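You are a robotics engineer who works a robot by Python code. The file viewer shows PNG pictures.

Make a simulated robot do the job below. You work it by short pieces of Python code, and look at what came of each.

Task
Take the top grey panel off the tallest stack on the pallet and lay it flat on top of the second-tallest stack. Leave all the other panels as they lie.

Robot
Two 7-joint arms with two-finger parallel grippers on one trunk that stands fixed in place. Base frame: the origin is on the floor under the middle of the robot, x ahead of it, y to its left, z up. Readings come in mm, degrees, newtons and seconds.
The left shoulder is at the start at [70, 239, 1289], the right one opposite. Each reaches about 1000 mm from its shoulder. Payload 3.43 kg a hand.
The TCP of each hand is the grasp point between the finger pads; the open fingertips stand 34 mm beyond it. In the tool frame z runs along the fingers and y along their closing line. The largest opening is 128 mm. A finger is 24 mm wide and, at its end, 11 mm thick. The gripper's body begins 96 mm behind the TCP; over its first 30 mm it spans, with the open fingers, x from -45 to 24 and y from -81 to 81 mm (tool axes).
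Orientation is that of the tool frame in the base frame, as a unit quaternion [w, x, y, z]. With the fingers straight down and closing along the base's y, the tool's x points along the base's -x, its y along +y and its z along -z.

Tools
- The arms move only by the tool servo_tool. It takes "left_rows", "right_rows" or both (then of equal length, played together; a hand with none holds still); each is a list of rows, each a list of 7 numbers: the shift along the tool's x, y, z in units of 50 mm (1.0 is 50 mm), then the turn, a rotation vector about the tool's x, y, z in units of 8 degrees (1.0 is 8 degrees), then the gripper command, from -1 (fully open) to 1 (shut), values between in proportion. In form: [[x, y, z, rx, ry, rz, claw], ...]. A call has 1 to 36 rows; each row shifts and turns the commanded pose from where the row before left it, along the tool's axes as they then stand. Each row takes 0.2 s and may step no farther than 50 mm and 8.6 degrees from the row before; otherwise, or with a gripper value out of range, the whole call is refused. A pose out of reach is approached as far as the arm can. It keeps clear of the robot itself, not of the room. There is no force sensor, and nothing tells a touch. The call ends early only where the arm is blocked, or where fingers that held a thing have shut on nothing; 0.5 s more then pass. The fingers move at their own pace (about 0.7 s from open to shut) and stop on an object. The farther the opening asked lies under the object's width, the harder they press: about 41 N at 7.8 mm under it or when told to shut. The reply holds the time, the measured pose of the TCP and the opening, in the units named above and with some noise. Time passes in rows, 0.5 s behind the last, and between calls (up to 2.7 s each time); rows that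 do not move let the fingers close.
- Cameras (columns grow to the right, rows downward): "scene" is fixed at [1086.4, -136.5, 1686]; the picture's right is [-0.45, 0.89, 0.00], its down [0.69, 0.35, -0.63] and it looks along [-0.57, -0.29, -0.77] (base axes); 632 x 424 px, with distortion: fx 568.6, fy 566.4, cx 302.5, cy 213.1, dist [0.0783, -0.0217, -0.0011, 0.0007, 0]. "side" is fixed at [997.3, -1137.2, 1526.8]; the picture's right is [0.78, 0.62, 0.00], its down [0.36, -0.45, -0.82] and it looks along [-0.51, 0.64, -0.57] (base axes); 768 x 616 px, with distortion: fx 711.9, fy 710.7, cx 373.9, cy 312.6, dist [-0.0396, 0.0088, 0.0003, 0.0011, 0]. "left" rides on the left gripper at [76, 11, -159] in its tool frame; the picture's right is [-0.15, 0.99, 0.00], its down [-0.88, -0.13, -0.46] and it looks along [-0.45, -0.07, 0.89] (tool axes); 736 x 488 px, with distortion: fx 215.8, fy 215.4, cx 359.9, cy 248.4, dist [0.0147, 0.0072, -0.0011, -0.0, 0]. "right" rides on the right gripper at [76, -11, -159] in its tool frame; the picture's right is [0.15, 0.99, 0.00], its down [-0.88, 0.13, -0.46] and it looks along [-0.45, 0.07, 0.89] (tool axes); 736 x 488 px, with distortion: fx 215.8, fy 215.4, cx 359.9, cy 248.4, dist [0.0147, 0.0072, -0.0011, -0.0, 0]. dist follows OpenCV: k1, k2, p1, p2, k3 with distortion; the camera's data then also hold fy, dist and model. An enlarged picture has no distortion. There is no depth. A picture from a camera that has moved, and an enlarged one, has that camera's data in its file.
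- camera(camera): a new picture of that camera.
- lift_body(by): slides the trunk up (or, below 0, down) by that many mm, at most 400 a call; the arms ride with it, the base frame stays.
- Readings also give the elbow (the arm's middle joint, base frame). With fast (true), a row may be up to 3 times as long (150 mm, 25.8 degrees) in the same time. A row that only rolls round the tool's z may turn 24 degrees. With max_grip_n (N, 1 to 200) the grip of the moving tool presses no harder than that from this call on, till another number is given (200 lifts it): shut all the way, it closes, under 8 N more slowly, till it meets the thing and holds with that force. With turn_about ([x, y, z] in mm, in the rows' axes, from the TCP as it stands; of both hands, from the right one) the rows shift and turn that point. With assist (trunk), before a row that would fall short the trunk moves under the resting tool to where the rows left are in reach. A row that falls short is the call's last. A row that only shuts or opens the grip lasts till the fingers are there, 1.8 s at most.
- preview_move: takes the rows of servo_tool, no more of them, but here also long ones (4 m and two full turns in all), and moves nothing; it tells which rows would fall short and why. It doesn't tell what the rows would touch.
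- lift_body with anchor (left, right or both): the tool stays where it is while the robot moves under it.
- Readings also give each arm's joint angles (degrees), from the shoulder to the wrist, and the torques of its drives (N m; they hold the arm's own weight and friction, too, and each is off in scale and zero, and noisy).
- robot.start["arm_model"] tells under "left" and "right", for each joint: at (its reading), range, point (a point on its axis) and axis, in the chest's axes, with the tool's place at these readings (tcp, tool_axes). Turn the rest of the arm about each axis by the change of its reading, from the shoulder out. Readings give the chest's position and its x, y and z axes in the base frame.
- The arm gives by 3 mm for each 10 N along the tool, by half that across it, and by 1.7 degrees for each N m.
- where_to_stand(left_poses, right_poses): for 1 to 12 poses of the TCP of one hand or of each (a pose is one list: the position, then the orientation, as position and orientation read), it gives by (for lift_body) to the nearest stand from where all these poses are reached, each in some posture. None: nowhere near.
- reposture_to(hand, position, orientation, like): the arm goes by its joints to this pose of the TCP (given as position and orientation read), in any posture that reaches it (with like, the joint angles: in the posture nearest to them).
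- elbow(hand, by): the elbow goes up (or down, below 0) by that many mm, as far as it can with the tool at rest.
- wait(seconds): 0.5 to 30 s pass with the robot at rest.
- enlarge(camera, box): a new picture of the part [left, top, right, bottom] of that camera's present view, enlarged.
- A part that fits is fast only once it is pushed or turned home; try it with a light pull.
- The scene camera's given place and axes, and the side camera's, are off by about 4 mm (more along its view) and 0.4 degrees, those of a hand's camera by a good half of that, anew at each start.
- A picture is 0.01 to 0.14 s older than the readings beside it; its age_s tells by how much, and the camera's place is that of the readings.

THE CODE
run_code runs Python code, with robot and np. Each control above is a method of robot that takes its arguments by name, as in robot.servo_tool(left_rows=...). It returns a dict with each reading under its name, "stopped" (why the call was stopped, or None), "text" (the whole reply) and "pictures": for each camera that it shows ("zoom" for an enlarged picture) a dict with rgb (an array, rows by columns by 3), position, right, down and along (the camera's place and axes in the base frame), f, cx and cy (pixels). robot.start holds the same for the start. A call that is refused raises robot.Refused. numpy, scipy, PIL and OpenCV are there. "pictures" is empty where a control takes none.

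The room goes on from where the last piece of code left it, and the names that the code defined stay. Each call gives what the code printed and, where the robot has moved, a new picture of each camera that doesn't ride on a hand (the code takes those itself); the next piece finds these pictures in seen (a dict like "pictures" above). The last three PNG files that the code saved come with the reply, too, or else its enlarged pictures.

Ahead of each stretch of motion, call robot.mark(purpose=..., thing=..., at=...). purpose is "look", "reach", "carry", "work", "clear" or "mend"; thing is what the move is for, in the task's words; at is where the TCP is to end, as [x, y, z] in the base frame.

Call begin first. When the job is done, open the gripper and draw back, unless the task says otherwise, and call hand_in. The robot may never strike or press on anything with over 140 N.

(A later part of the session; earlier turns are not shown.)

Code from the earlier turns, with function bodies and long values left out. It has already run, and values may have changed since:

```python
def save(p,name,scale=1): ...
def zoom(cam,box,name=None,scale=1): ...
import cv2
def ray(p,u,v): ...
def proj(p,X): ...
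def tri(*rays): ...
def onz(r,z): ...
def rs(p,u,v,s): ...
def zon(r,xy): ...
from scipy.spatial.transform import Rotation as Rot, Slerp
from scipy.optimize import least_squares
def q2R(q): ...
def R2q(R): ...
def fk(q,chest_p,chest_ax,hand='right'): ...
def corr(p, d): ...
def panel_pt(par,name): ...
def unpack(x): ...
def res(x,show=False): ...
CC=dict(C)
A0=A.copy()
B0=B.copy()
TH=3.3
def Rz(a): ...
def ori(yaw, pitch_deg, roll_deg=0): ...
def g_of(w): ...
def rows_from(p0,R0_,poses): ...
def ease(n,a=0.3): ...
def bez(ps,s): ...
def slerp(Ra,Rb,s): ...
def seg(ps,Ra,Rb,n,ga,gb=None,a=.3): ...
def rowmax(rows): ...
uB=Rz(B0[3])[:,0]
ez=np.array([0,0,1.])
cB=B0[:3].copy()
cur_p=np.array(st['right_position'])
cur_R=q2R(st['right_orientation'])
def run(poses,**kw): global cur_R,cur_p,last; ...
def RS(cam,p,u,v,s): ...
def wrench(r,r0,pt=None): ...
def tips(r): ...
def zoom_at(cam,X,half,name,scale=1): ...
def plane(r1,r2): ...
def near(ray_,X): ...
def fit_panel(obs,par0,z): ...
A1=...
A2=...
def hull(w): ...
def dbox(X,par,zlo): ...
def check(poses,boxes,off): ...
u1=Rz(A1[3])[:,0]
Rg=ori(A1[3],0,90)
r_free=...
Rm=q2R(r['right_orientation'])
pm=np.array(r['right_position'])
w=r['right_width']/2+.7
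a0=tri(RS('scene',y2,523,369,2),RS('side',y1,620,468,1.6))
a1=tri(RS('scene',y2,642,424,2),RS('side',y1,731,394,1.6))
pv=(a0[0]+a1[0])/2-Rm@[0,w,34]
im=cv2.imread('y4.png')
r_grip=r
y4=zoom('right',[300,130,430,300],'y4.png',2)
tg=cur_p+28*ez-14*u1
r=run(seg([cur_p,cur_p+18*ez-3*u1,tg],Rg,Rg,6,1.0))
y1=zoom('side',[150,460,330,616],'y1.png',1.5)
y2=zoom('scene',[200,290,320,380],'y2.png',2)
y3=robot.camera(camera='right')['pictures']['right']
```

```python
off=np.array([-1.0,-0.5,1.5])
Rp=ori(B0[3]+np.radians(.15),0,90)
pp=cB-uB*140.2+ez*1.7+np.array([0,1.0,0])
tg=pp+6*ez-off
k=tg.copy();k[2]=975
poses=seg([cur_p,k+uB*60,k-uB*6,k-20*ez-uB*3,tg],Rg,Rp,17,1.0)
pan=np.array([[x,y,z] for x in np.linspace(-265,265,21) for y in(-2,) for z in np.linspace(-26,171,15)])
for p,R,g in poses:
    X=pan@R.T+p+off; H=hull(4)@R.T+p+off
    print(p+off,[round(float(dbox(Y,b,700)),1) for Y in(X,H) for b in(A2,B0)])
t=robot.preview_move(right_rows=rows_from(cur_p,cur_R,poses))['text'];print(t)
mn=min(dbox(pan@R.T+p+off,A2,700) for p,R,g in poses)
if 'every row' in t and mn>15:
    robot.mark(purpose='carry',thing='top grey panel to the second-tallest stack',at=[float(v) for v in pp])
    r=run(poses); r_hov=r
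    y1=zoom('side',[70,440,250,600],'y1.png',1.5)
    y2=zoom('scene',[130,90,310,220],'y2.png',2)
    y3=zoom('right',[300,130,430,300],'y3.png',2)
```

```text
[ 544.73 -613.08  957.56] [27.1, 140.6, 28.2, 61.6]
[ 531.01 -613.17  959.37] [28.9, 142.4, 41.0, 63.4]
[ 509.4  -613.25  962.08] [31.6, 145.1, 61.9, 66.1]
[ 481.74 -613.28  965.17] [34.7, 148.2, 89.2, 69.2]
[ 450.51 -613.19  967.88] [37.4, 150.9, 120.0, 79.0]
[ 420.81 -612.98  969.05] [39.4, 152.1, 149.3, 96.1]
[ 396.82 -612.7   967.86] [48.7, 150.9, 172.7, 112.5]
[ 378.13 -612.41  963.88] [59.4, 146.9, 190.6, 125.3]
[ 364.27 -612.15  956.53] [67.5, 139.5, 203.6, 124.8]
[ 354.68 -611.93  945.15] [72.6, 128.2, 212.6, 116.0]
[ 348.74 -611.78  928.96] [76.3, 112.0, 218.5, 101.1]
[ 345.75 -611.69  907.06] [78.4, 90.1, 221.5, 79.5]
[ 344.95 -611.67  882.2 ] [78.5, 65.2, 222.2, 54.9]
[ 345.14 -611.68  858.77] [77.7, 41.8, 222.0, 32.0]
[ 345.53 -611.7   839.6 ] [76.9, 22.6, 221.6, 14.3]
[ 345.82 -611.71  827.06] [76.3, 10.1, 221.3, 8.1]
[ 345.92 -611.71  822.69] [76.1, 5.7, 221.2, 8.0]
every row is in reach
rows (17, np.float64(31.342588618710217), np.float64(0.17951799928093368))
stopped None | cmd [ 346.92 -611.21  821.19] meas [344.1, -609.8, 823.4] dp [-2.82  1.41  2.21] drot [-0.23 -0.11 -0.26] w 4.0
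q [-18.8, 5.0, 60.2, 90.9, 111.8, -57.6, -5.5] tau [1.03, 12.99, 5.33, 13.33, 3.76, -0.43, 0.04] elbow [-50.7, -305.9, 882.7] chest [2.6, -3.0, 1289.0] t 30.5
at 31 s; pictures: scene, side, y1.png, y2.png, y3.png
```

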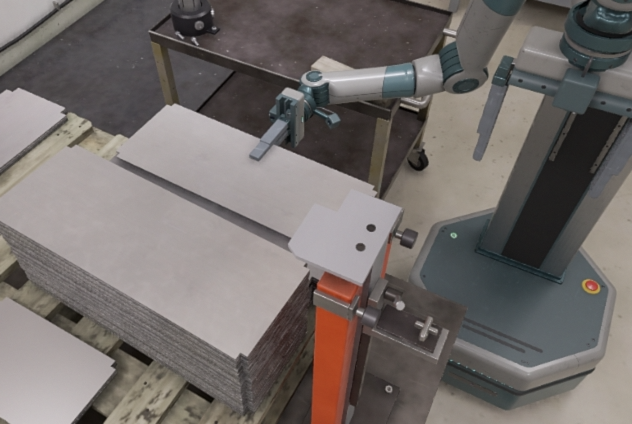

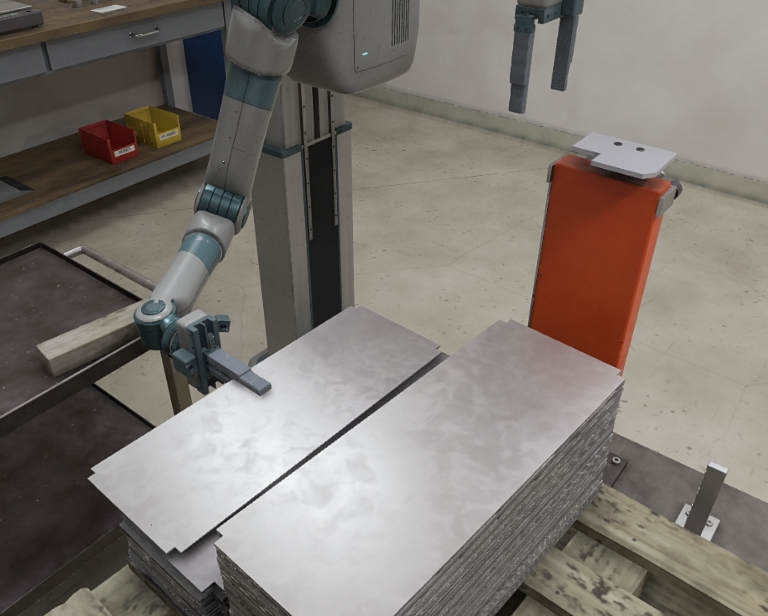

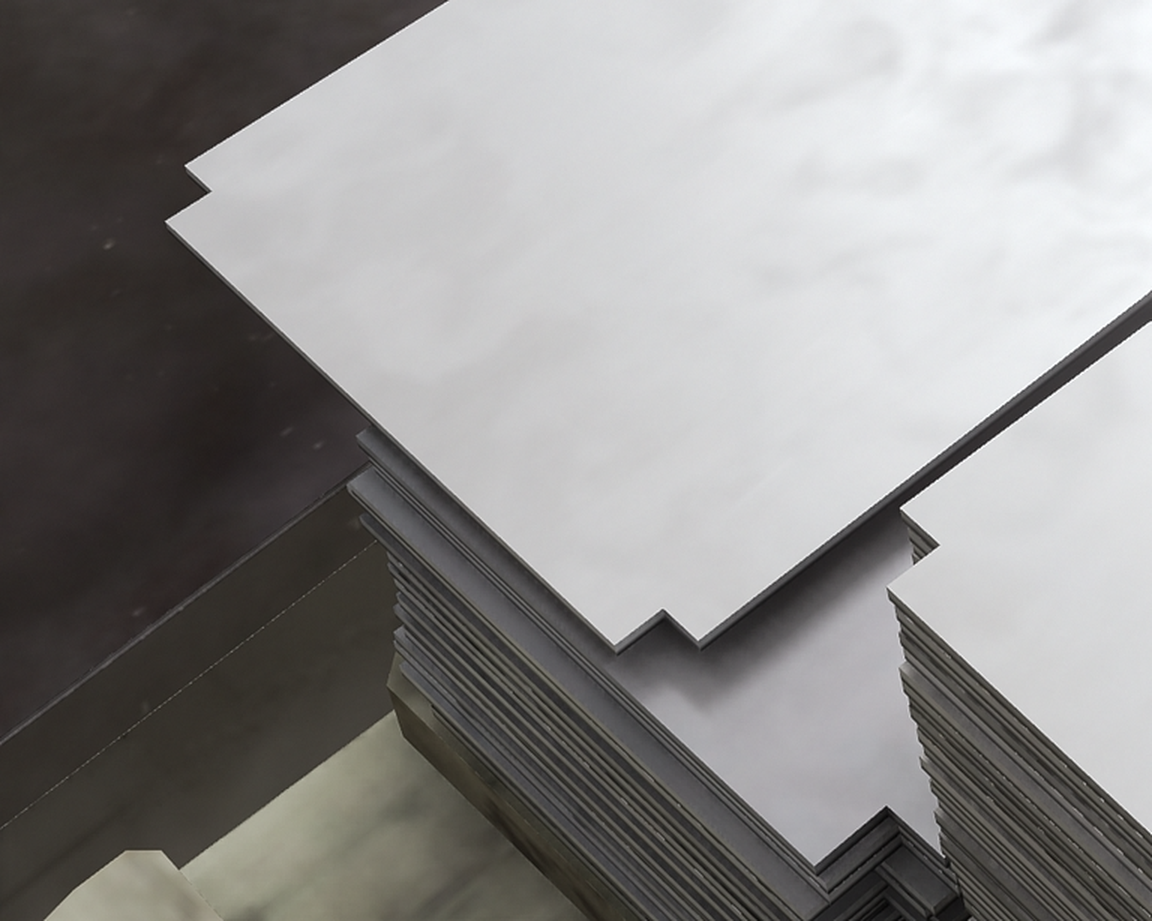

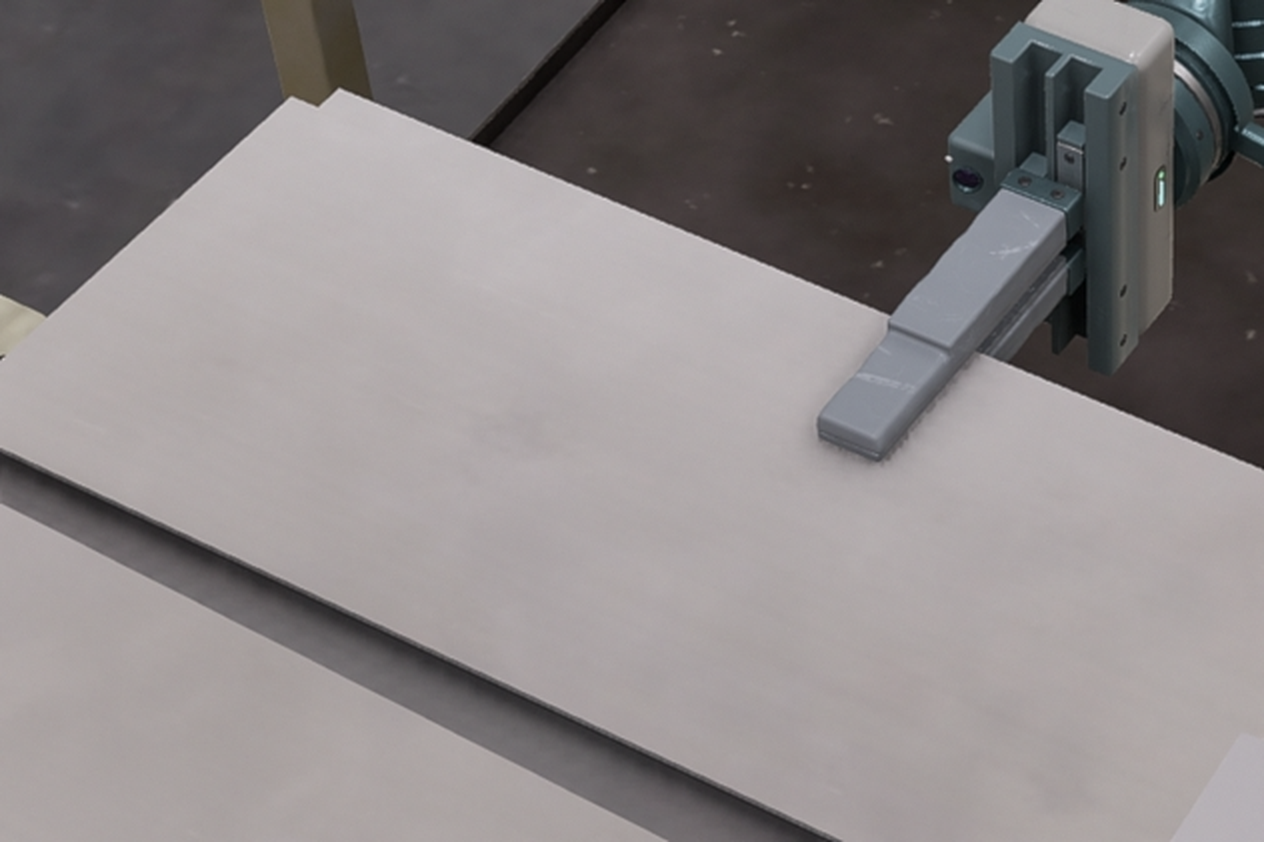

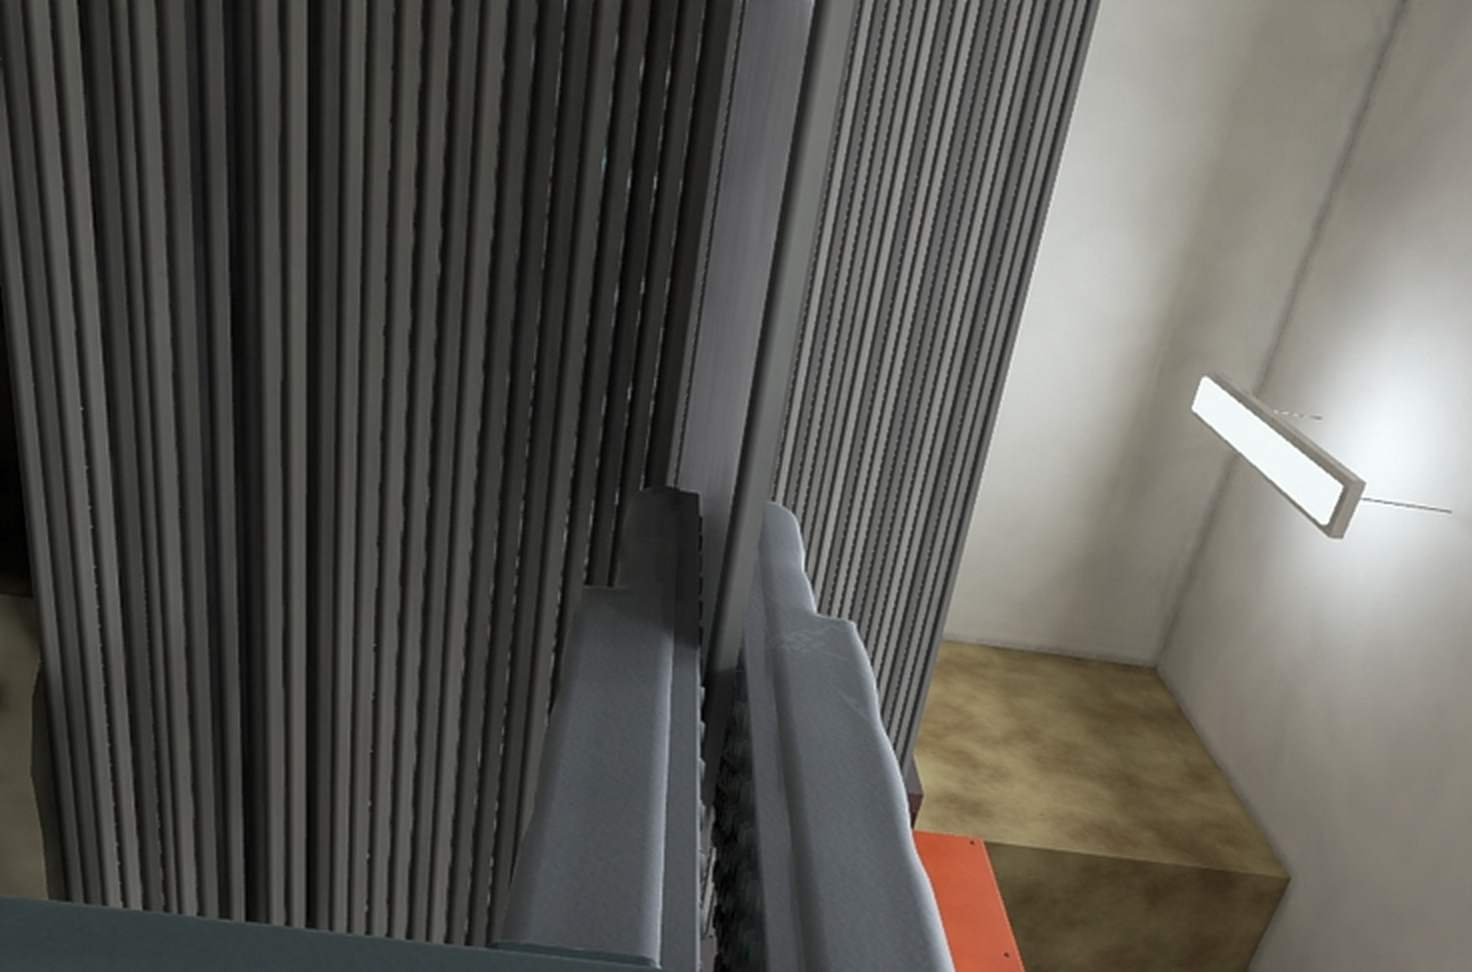

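```python
y4=zoom('side',[330,285,460,385],'y4.png',1.5)
y5=zoom('scene',[335,160,415,215],'y5.png',2)
y6=zoom('scene',[95,125,175,180],'y6.png',2)
print(tri(RS('side',y1,184,165,1.5),RS('scene',y2,340,87,2)),tri(RS('side',y1,164,221,1.5),RS('scene',y2,292,96,2)))
```

```text
(array([ 307.2 , -861.23,  825.89]), [0.2121301018526274, 0.21213010185276604]) (array([ 318.55, -873.79,  825.63]), [0.03115414915012024, 0.031154149150083264])
at 31 s; pictures: y4.png, y5.png, y6.png
```

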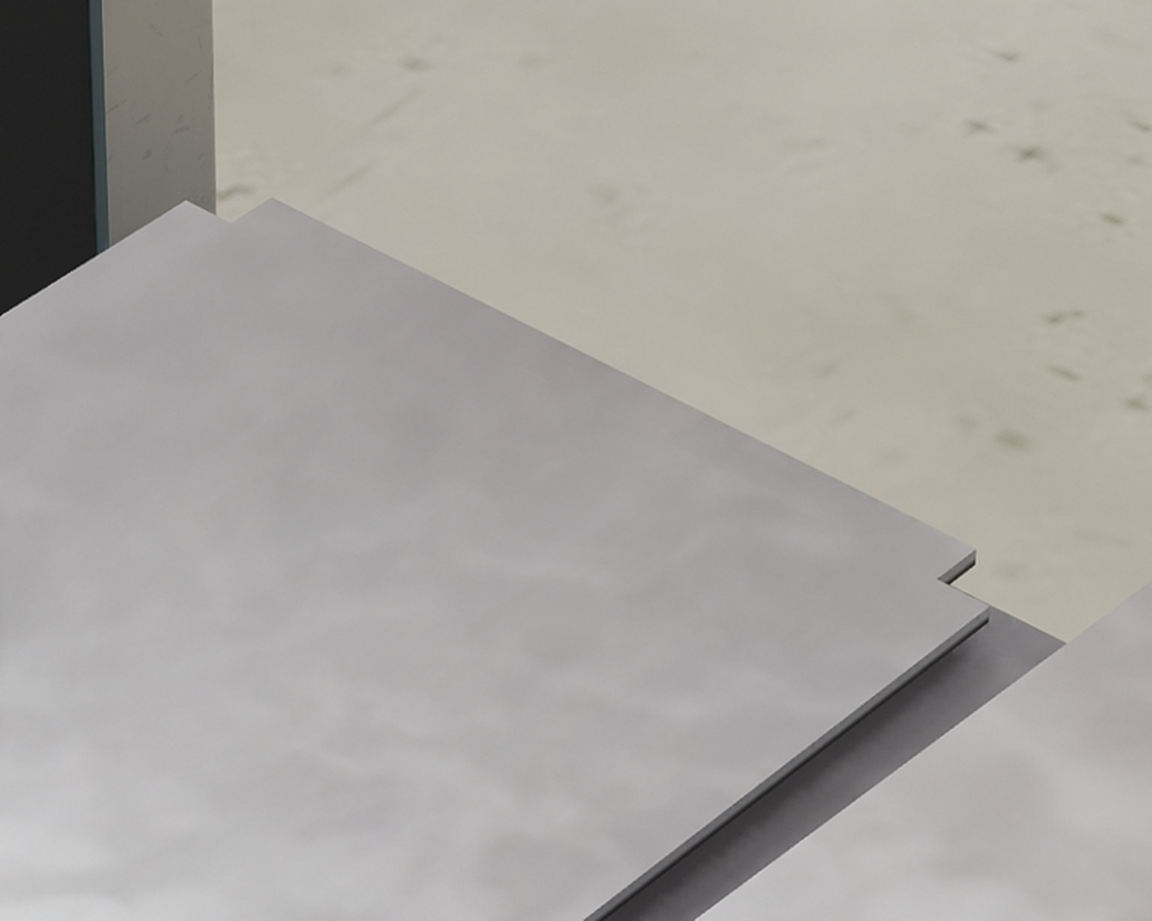

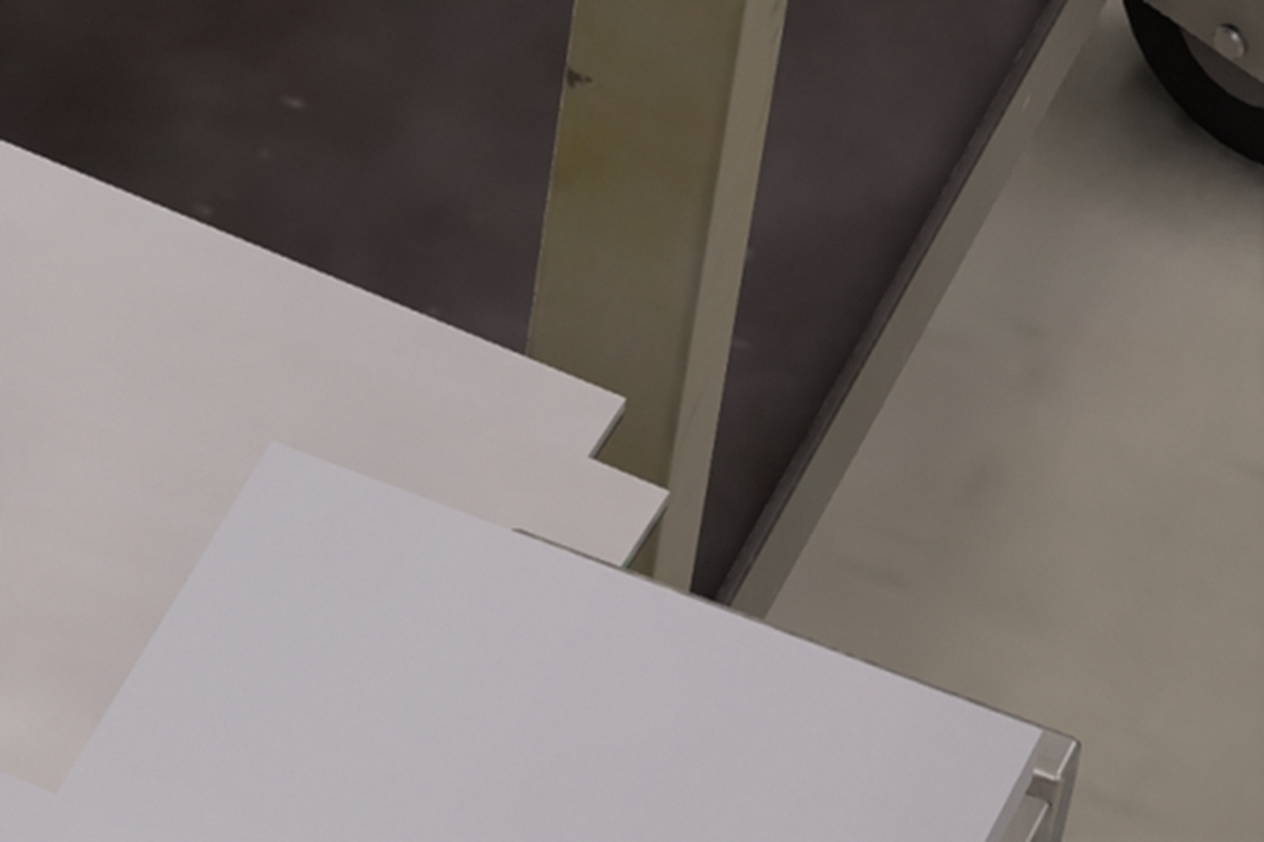

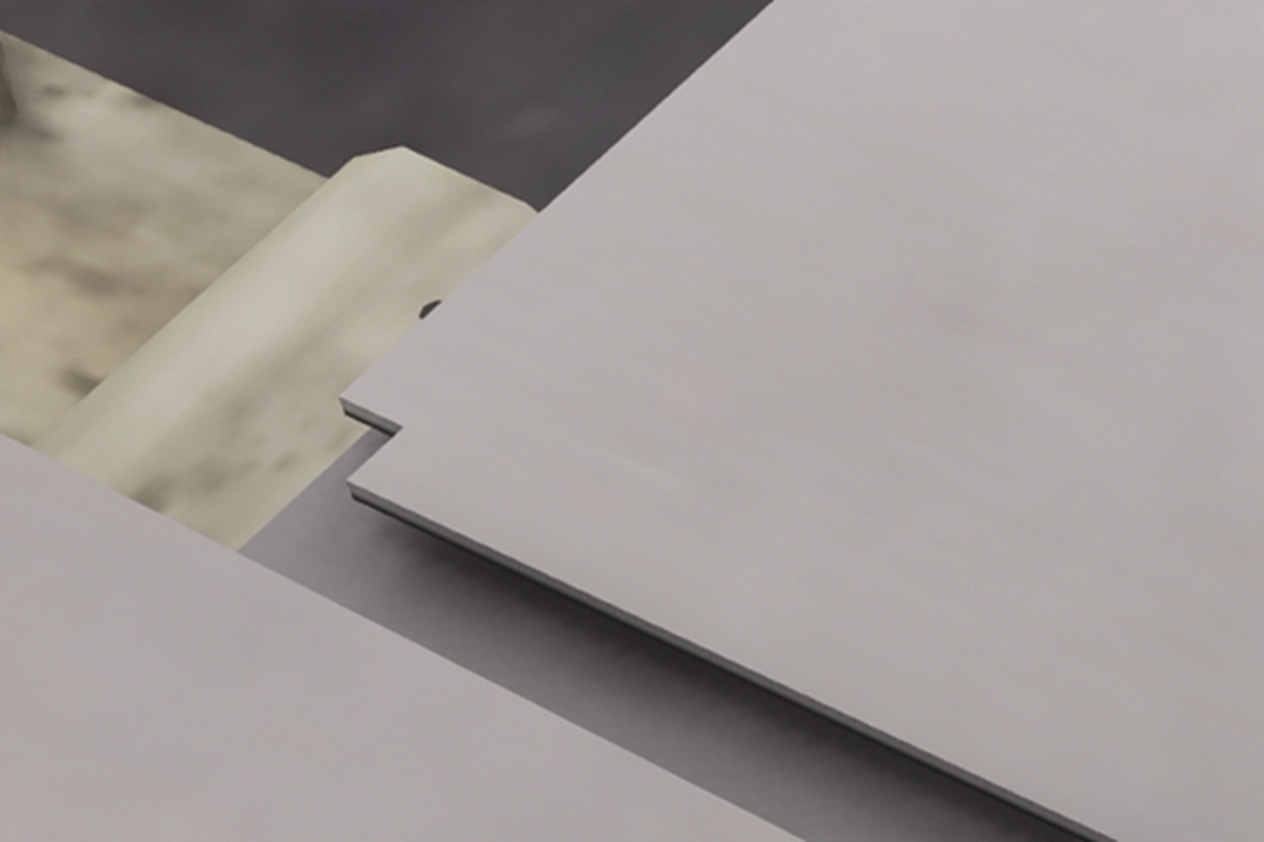

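```python
obs=[('nr_long',RS('side',y1,184,165,1.5)),('nr_long',RS('scene',y2,340,87,2)),('nr_end',RS('side',y1,164,221,1.5)),('nr_end',RS('scene',y2,292,96,2)),
('fr_end',RS('side',y1,616,644,1.5)),('fr_long',RS('side',y1,699,641,1.5)),('fr_end',RS('scene',y6,339,397,2)),('fr_long',RS('scene',y6,346,480,2)),
('nl_long',RS('side',y4,187,200,1.5)),('nl_end',RS('side',y4,273,197,1.5)),('nl_long',RS('scene',y5,626,398,2)),('nl_end',RS('scene',y5,669,491,2)),('fl_end',RS('side',y4,976,549,1.5)),('fl_long',RS('side',y4,990,606,1.5))]
def fit6(obs,x0):
    def rr(x):
        R=Rot.from_rotvec(x[3:]).as_matrix()
        return np.concatenate([np.cross(x[:3]+R@panel_pt([0,0,0,0,*A0[4:]],k)-o,d) for k,(o,d) in obs])
    s=least_squares(rr,x0,x_scale=[1,1,1,.01,.01,.01]);print('pose',s.x[:3],np.degrees(s.x[3:]),'res',np.abs(s.fun).max().round(2));return s.x
x=fit6(obs,[416,-615,825,0,0,-.04])
vB=Rz(B0[3])[:,1]
d=x[:3]-cB; print('rel',d@uB,d@vB,d[2]-TH)
dR=Rz(B0[3])@Rot.from_rotvec(x[3:]).as_matrix().T
pm=np.array(r['right_position'])
goal=cB-uB*67+ez*(TH-0.8)-vB*0.5
newtcp=goal-dR@(x[:3]-pm); print('move',newtcp-pm,np.degrees(Rot.from_matrix(dR).as_rotvec()))
if np.linalg.norm(newtcp-pm)<14:
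    tg=cur_p+newtcp-pm; R2=dR@cur_R
    r=run(seg([cur_p,tg+3*ez,tg],cur_R,R2,5,1.0))
    print(wrench(r,r_hov,np.array([0,0,72.])))
    y1=zoom('side',[70,440,250,600],'y1.png',1.5)
    y4=zoom('side',[330,285,460,385],'y4.png',1.5)
    y3=zoom('right',[300,130,430,300],'y3.png',2)
```

```text
pose [ 417.14 -613.52  825.43] [-0.07  0.12 -2.64] res 0.38
rel -69.0014032375294 2.047729394272299 7.133392898611032
move [ 1.88 -3.06 -8.09] [ 0.07 -0.12  0.34]
rows (5, np.float64(2.9359921248967615), np.float64(0.10145744828646173))
stopped None | cmd [ 348.8  -614.27  813.11] meas [346.7, -612.6, 816.4] dp [-2.1   1.67  3.29] drot [-0.08 -0.57 -0.26] w 4.0
q [-17.8, 5.6, 60.4, 88.1, 112.8, -59.0, -7.4] tau [-0.25, 12.4, 3.57, 9.82, 2.37, -0.48, 0.02] elbow [-42.5, -310.2, 882.4] chest [3.4, -1.3, 1288.6] t 32.4
(array([ 1.09,  0.72, -5.64]), array([-1.28, -0.59, -1.76, -3.51, -1.39, -0.05, -0.02]))
at 32 s; pictures: scene, side, y1.png, y4.png, y3.png
```

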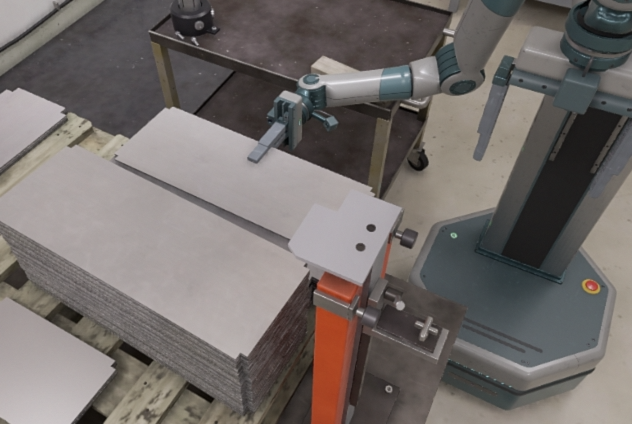

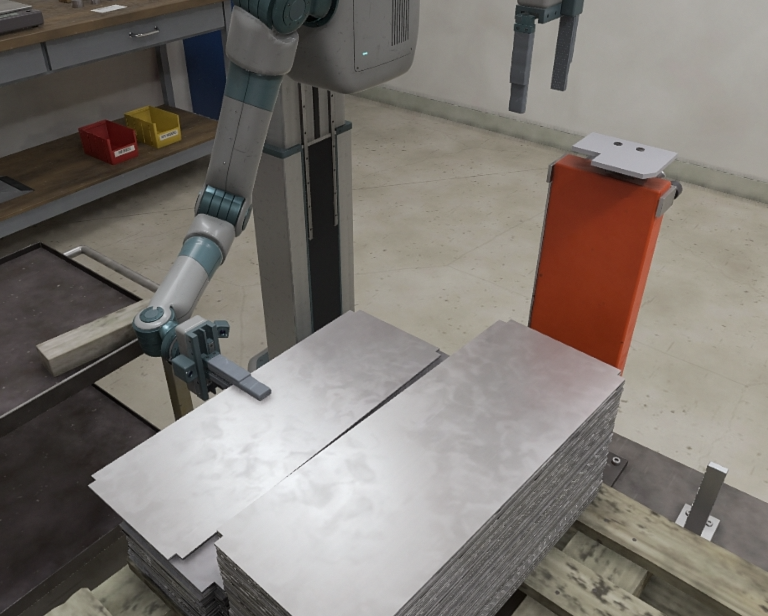

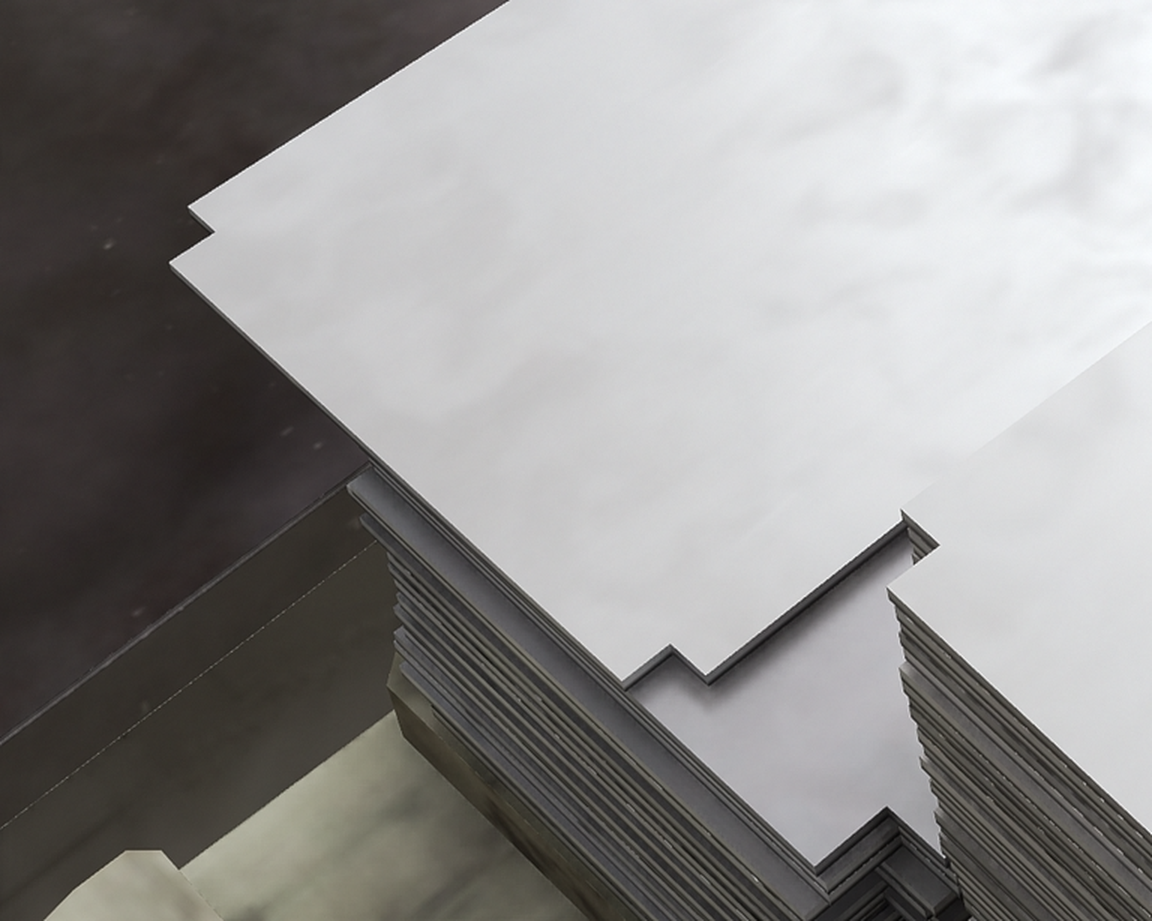

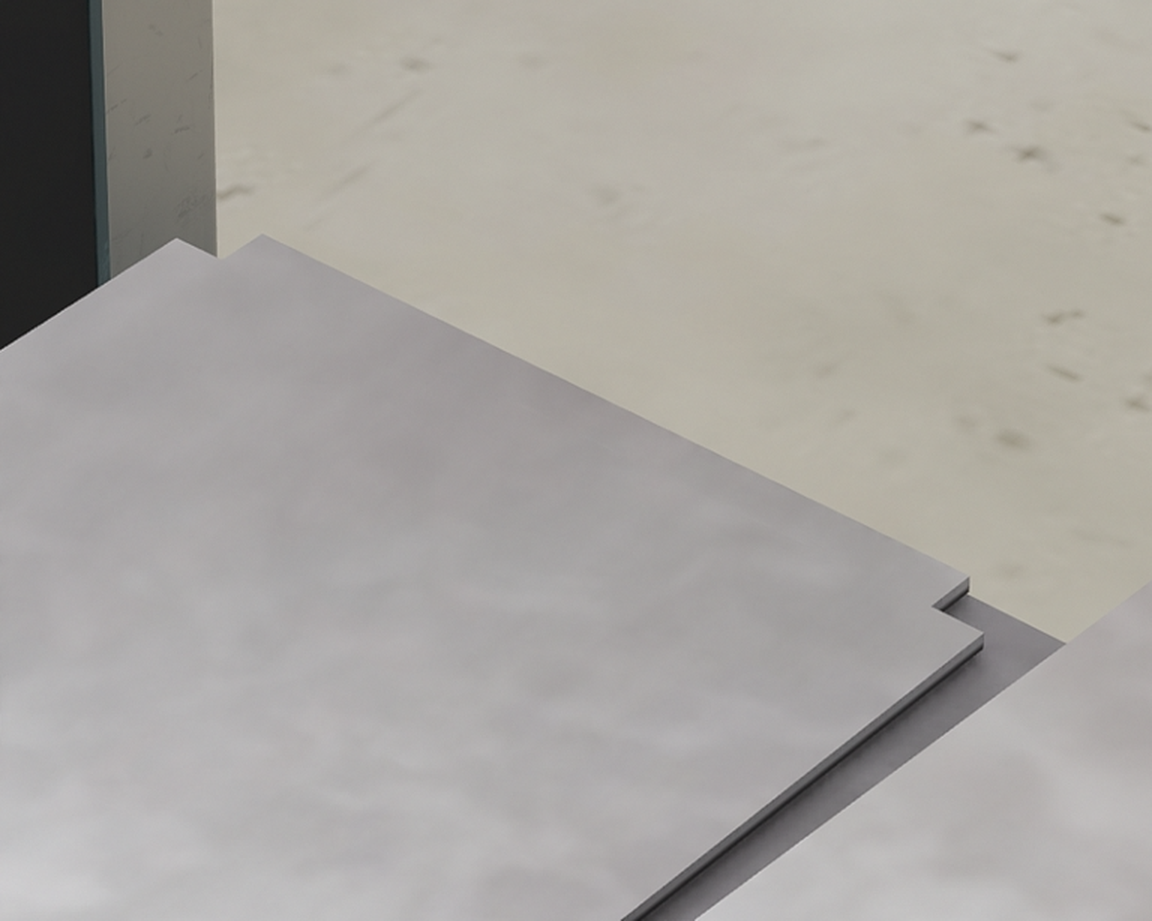

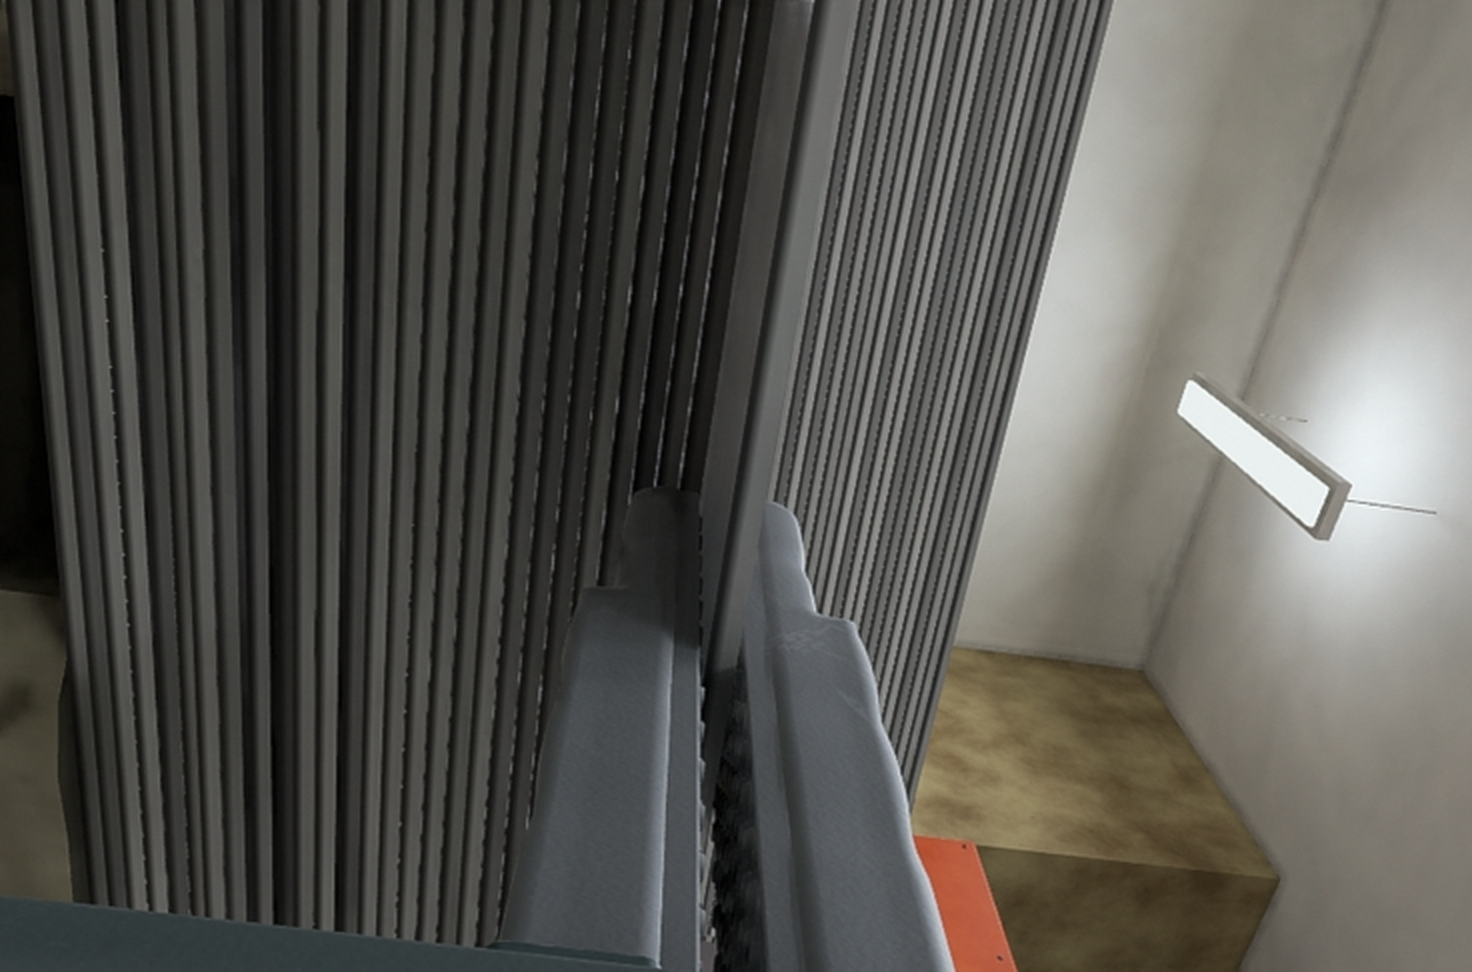

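```python
g24=g_of(24)
robot.mark(purpose='clear',thing='top grey panel',at=[273,-610,833])
p0=cur_p.copy(); Rq=Rot.from_rotvec([0,np.radians(.4),0]).as_matrix()@cur_R
way=[(0,0),(0,0),(-5,0),(-17,0),(-34,0),(-51,0),(-65,1),(-73,4),(-76,10),(-74,15.5)]
r=run([(p0+uB*a+ez*b,cur_R if i<3 else Rq,g24) for i,(a,b) in enumerate(way)]); r_free=r
y1=zoom('side',[70,350,290,580],'y1.png',1.8)
y2=zoom('scene',[150,90,390,220],'y2.png',2.2)
y3=zoom('right',[300,130,430,300],'y3.png',2)
```

```text
rows (10, np.float64(17.0), np.float64(0.3999999999999999))
stopped None | cmd [ 274.86 -611.31  828.61] meas [274.5, -610.2, 830.8] dp [-0.36  1.11  2.19] drot [ 0.27 -0.28 -0.15] w 23.8
q [-23.8, 3.2, 65.6, 91.7, 115.7, -63.8, -5.8] tau [-5.36, 10.43, 3.87, 7.41, 1.19, -0.25, 0.08] elbow [-89.0, -293.1, 892.8] chest [2.9, -0.8, 1288.5] t 36.0
at 36 s; pictures: scene, side, y1.png, y2.png, y3.png
```

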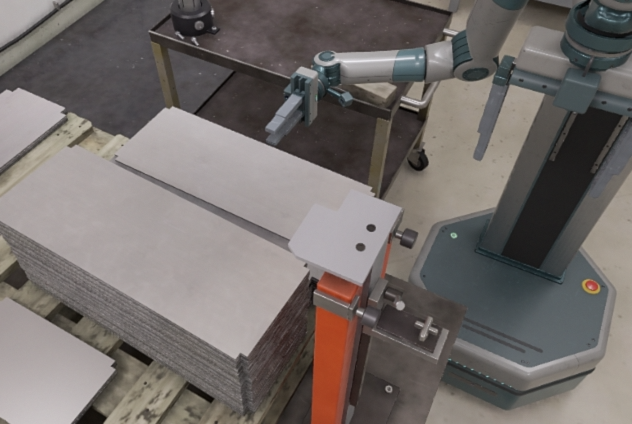

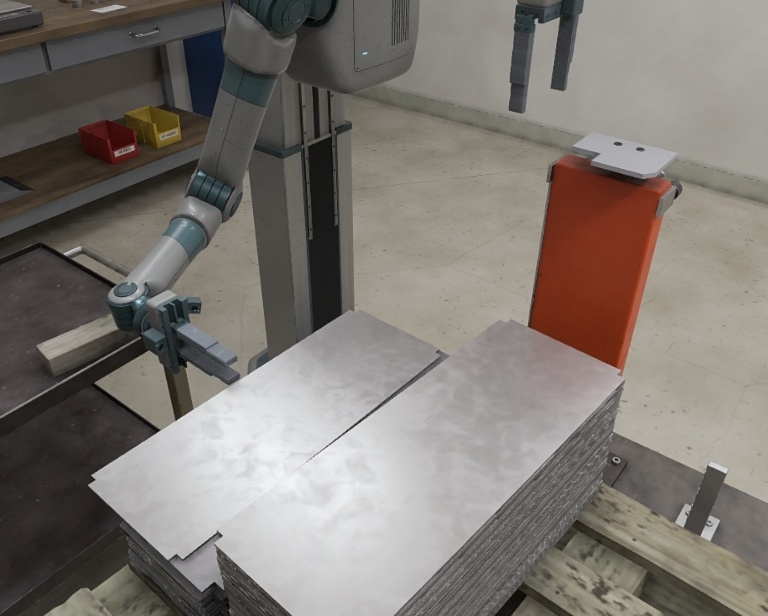

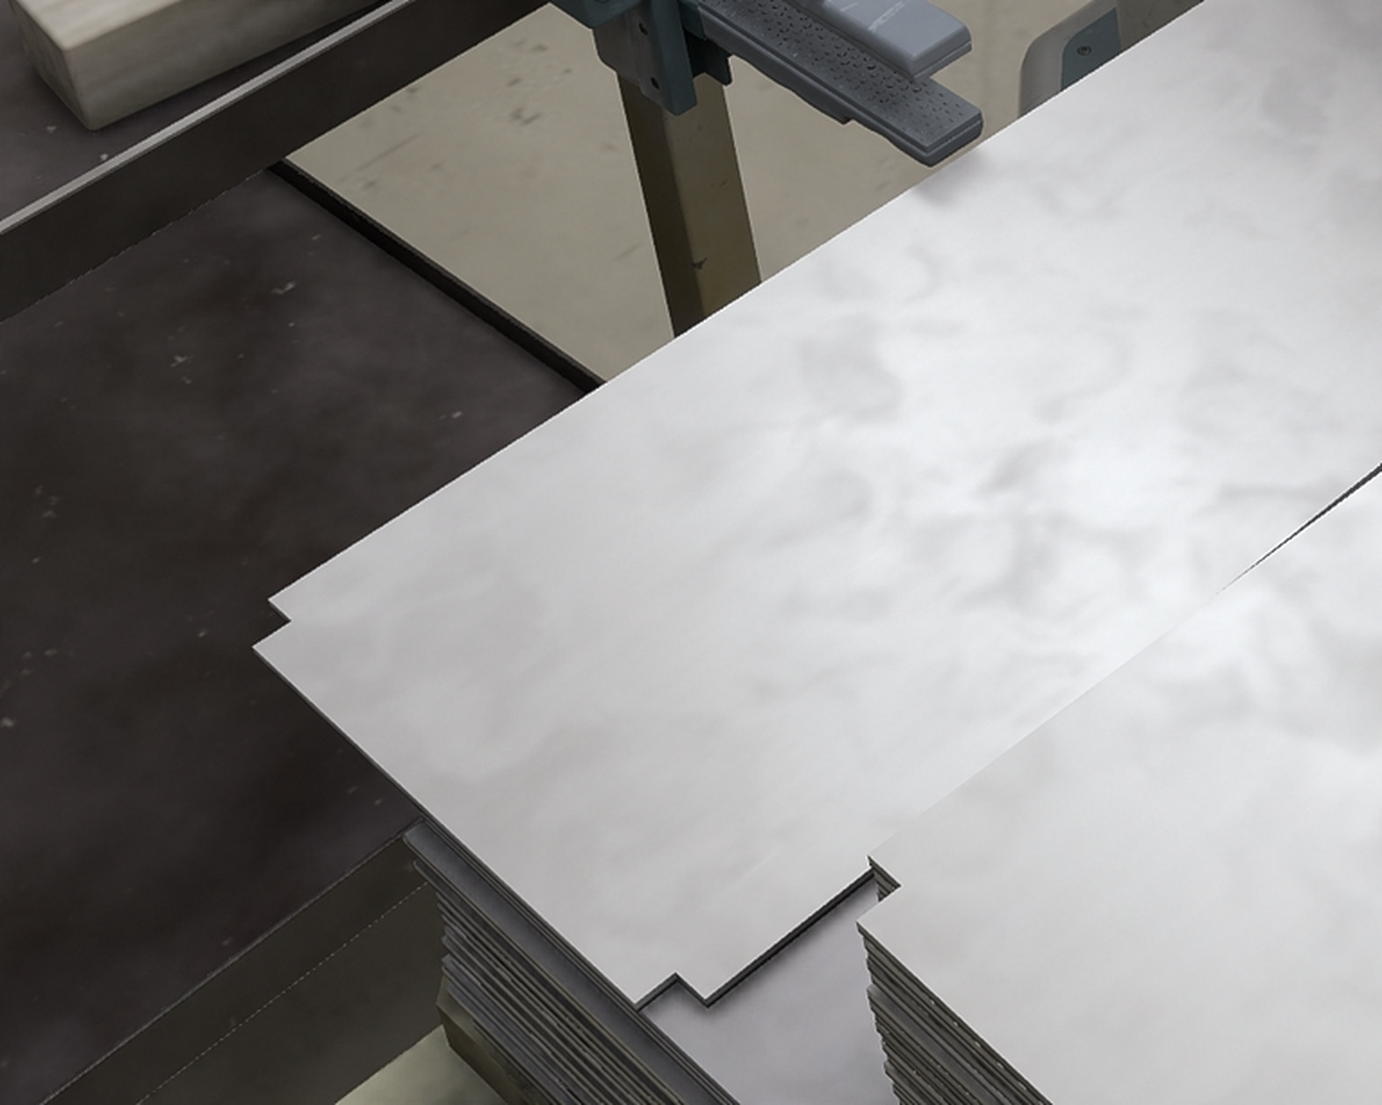

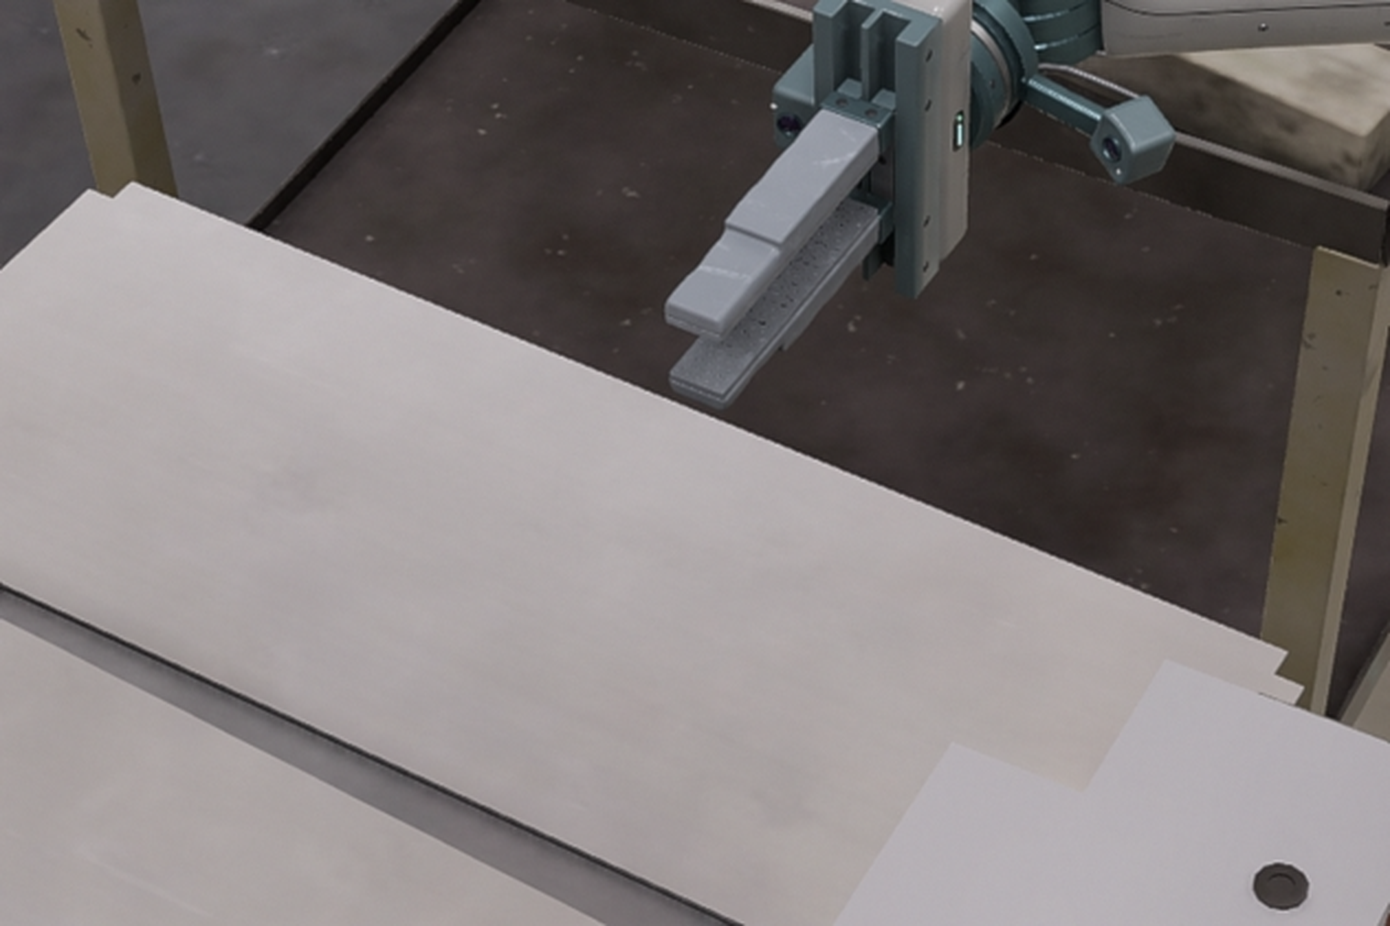

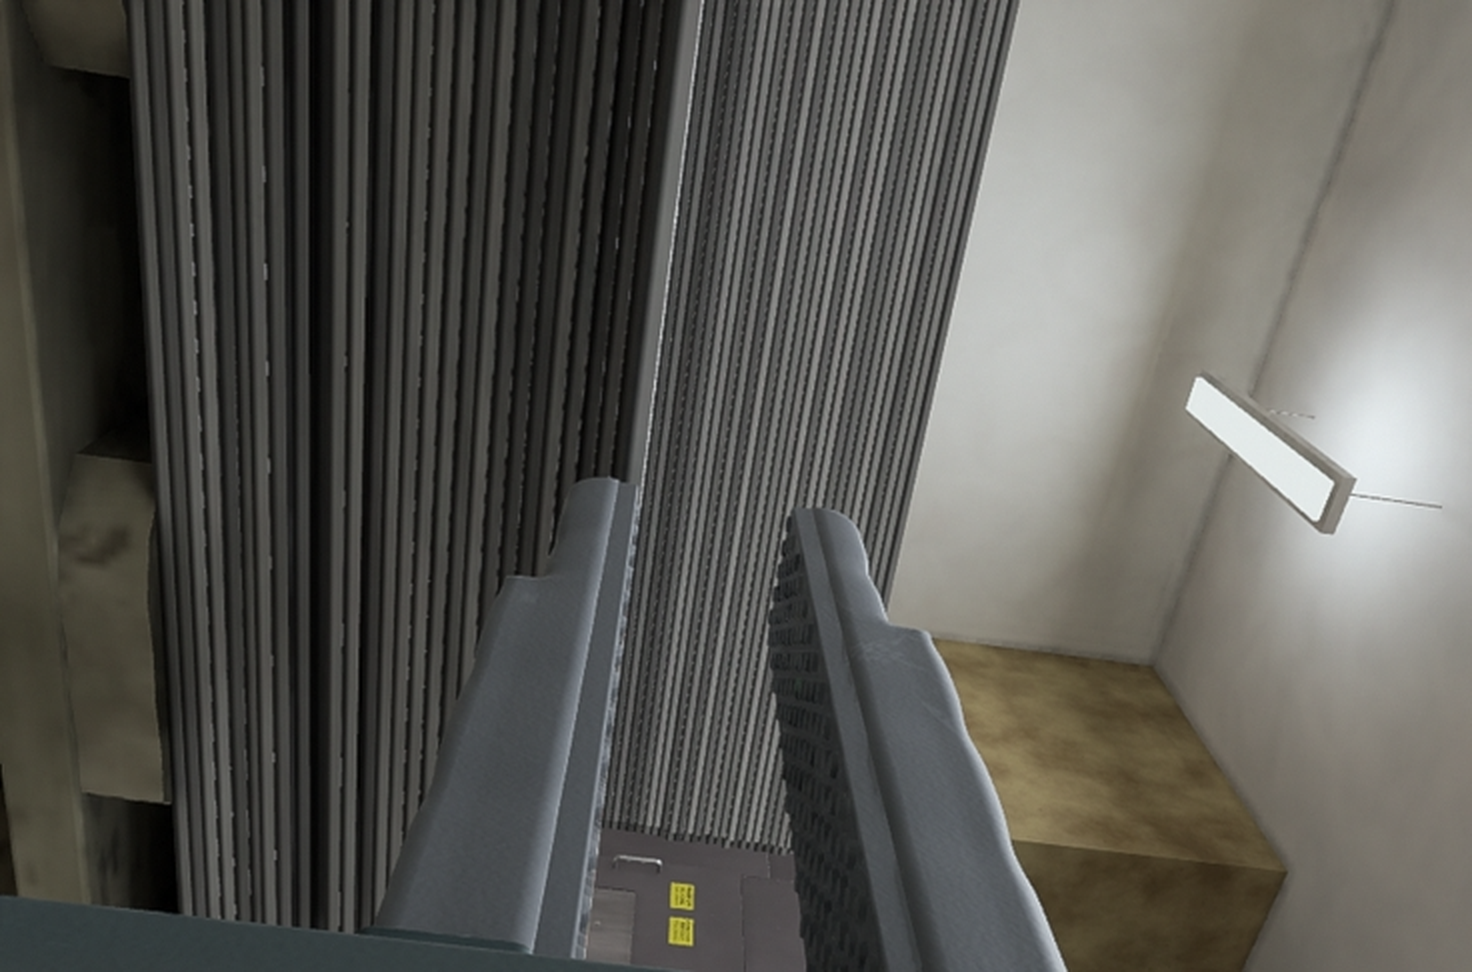

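```python
Pn=fit_panel([('nr_long',RS('side',y1,268,599,1.8)),('nr_end',RS('side',y1,252,647,1.8)),('fr_long',RS('side',y1,706,999,1.8)),('nr_long',RS('scene',y2,132,181,2.2)),('nl_long',RS('scene',y2,1288,652,2.2)),('nl_end',RS('scene',y2,1305,686,2.2))],np.r_[419,-616,818,B0[3],A0[4:]],B0[2]+TH)
Rm=q2R(r['right_orientation']);pm=np.array(r['right_position']);w=r['right_width']/2+.7
a0=tri(RS('scene',y2,665,320,2.2),RS('side',y1,919,83,1.8)); a1=tri(RS('scene',y2,720,341,2.2),RS('side',y1,971,49,1.8))
tipv=(a0[0]+a1[0])/2; print(a0,a1,tipv,pm+Rm@[0,w,34])
print('panel rel B',(Pn[:3]-cB)@uB,(Pn[:3]-cB)@vB,'tip rel panel',(tipv-Pn[:3])@uB+98,(tipv-Pn[:3])@vB)
D=-(tipv-cB)@uB-98.2-0.5; lat=-(tipv-Pn[:3])@vB; print(D,lat)
assert 70<D<85 and abs(lat)<5
p0=cur_p.copy()
robot.mark(purpose='work',thing='top grey panel: push it flush on the second-tallest stack',at=[float(v) for v in pm+uB*D+4*ez])
poses=[(p0+uB*D*s+(ez*4.2+vB*lat)*min(1,(i+1)/2),cur_R,g24) for i,s in enumerate(ease(11))]
r=run(poses); print(wrench(r,r_free))
y1=zoom('side',[100,460,300,616],'y1.png',1.5)
y4=zoom('side',[330,285,460,385],'y4.png',1.5)
y2=zoom('scene',[90,110,270,200],'y2.png',2)
```

```text
fit [ 418.61 -616.73  818.29] -2.16 res 0.71
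(array([ 309.27, -622.4 ,  845.71]), [0.4597580749488806, 0.45975807494891946]) (array([ 308.49, -599.59,  844.61]), [0.27204322325965585, 0.2720432232596974]) [ 308.88 -611.    845.16] [ 308.48 -611.43  843.4 ]
panel rel B -67.40951713836004 -1.1027261795480816 tip rel panel -11.871314813128961 1.3320742955986267
78.580831951489 -1.3320742955986267
rows (11, np.float64(10.169284134898598), np.float64(0.0))
stopped None | cmd [ 353.33 -615.79  832.81] meas [350.7, -616.3, 834.8] dp [-2.63 -0.51  1.99] drot [ 0.15 -0.4  -0.15] w 23.8
q [-18.0, 5.8, 60.8, 91.5, 110.3, -58.1, -2.9] tau [-0.7, 10.32, 0.7, 7.88, 0.51, -0.12, 0.1] elbow [-46.0, -311.4, 883.6] chest [2.2, -1.9, 1288.8] t 38.5
(array([10.97, -0.81, -2.84]), array([ 4.66, -0.11, -3.17,  0.47, -0.68,  0.13,  0.02]))
at 39 s; pictures: scene, side, y1.png, y4.png, y2.png
```

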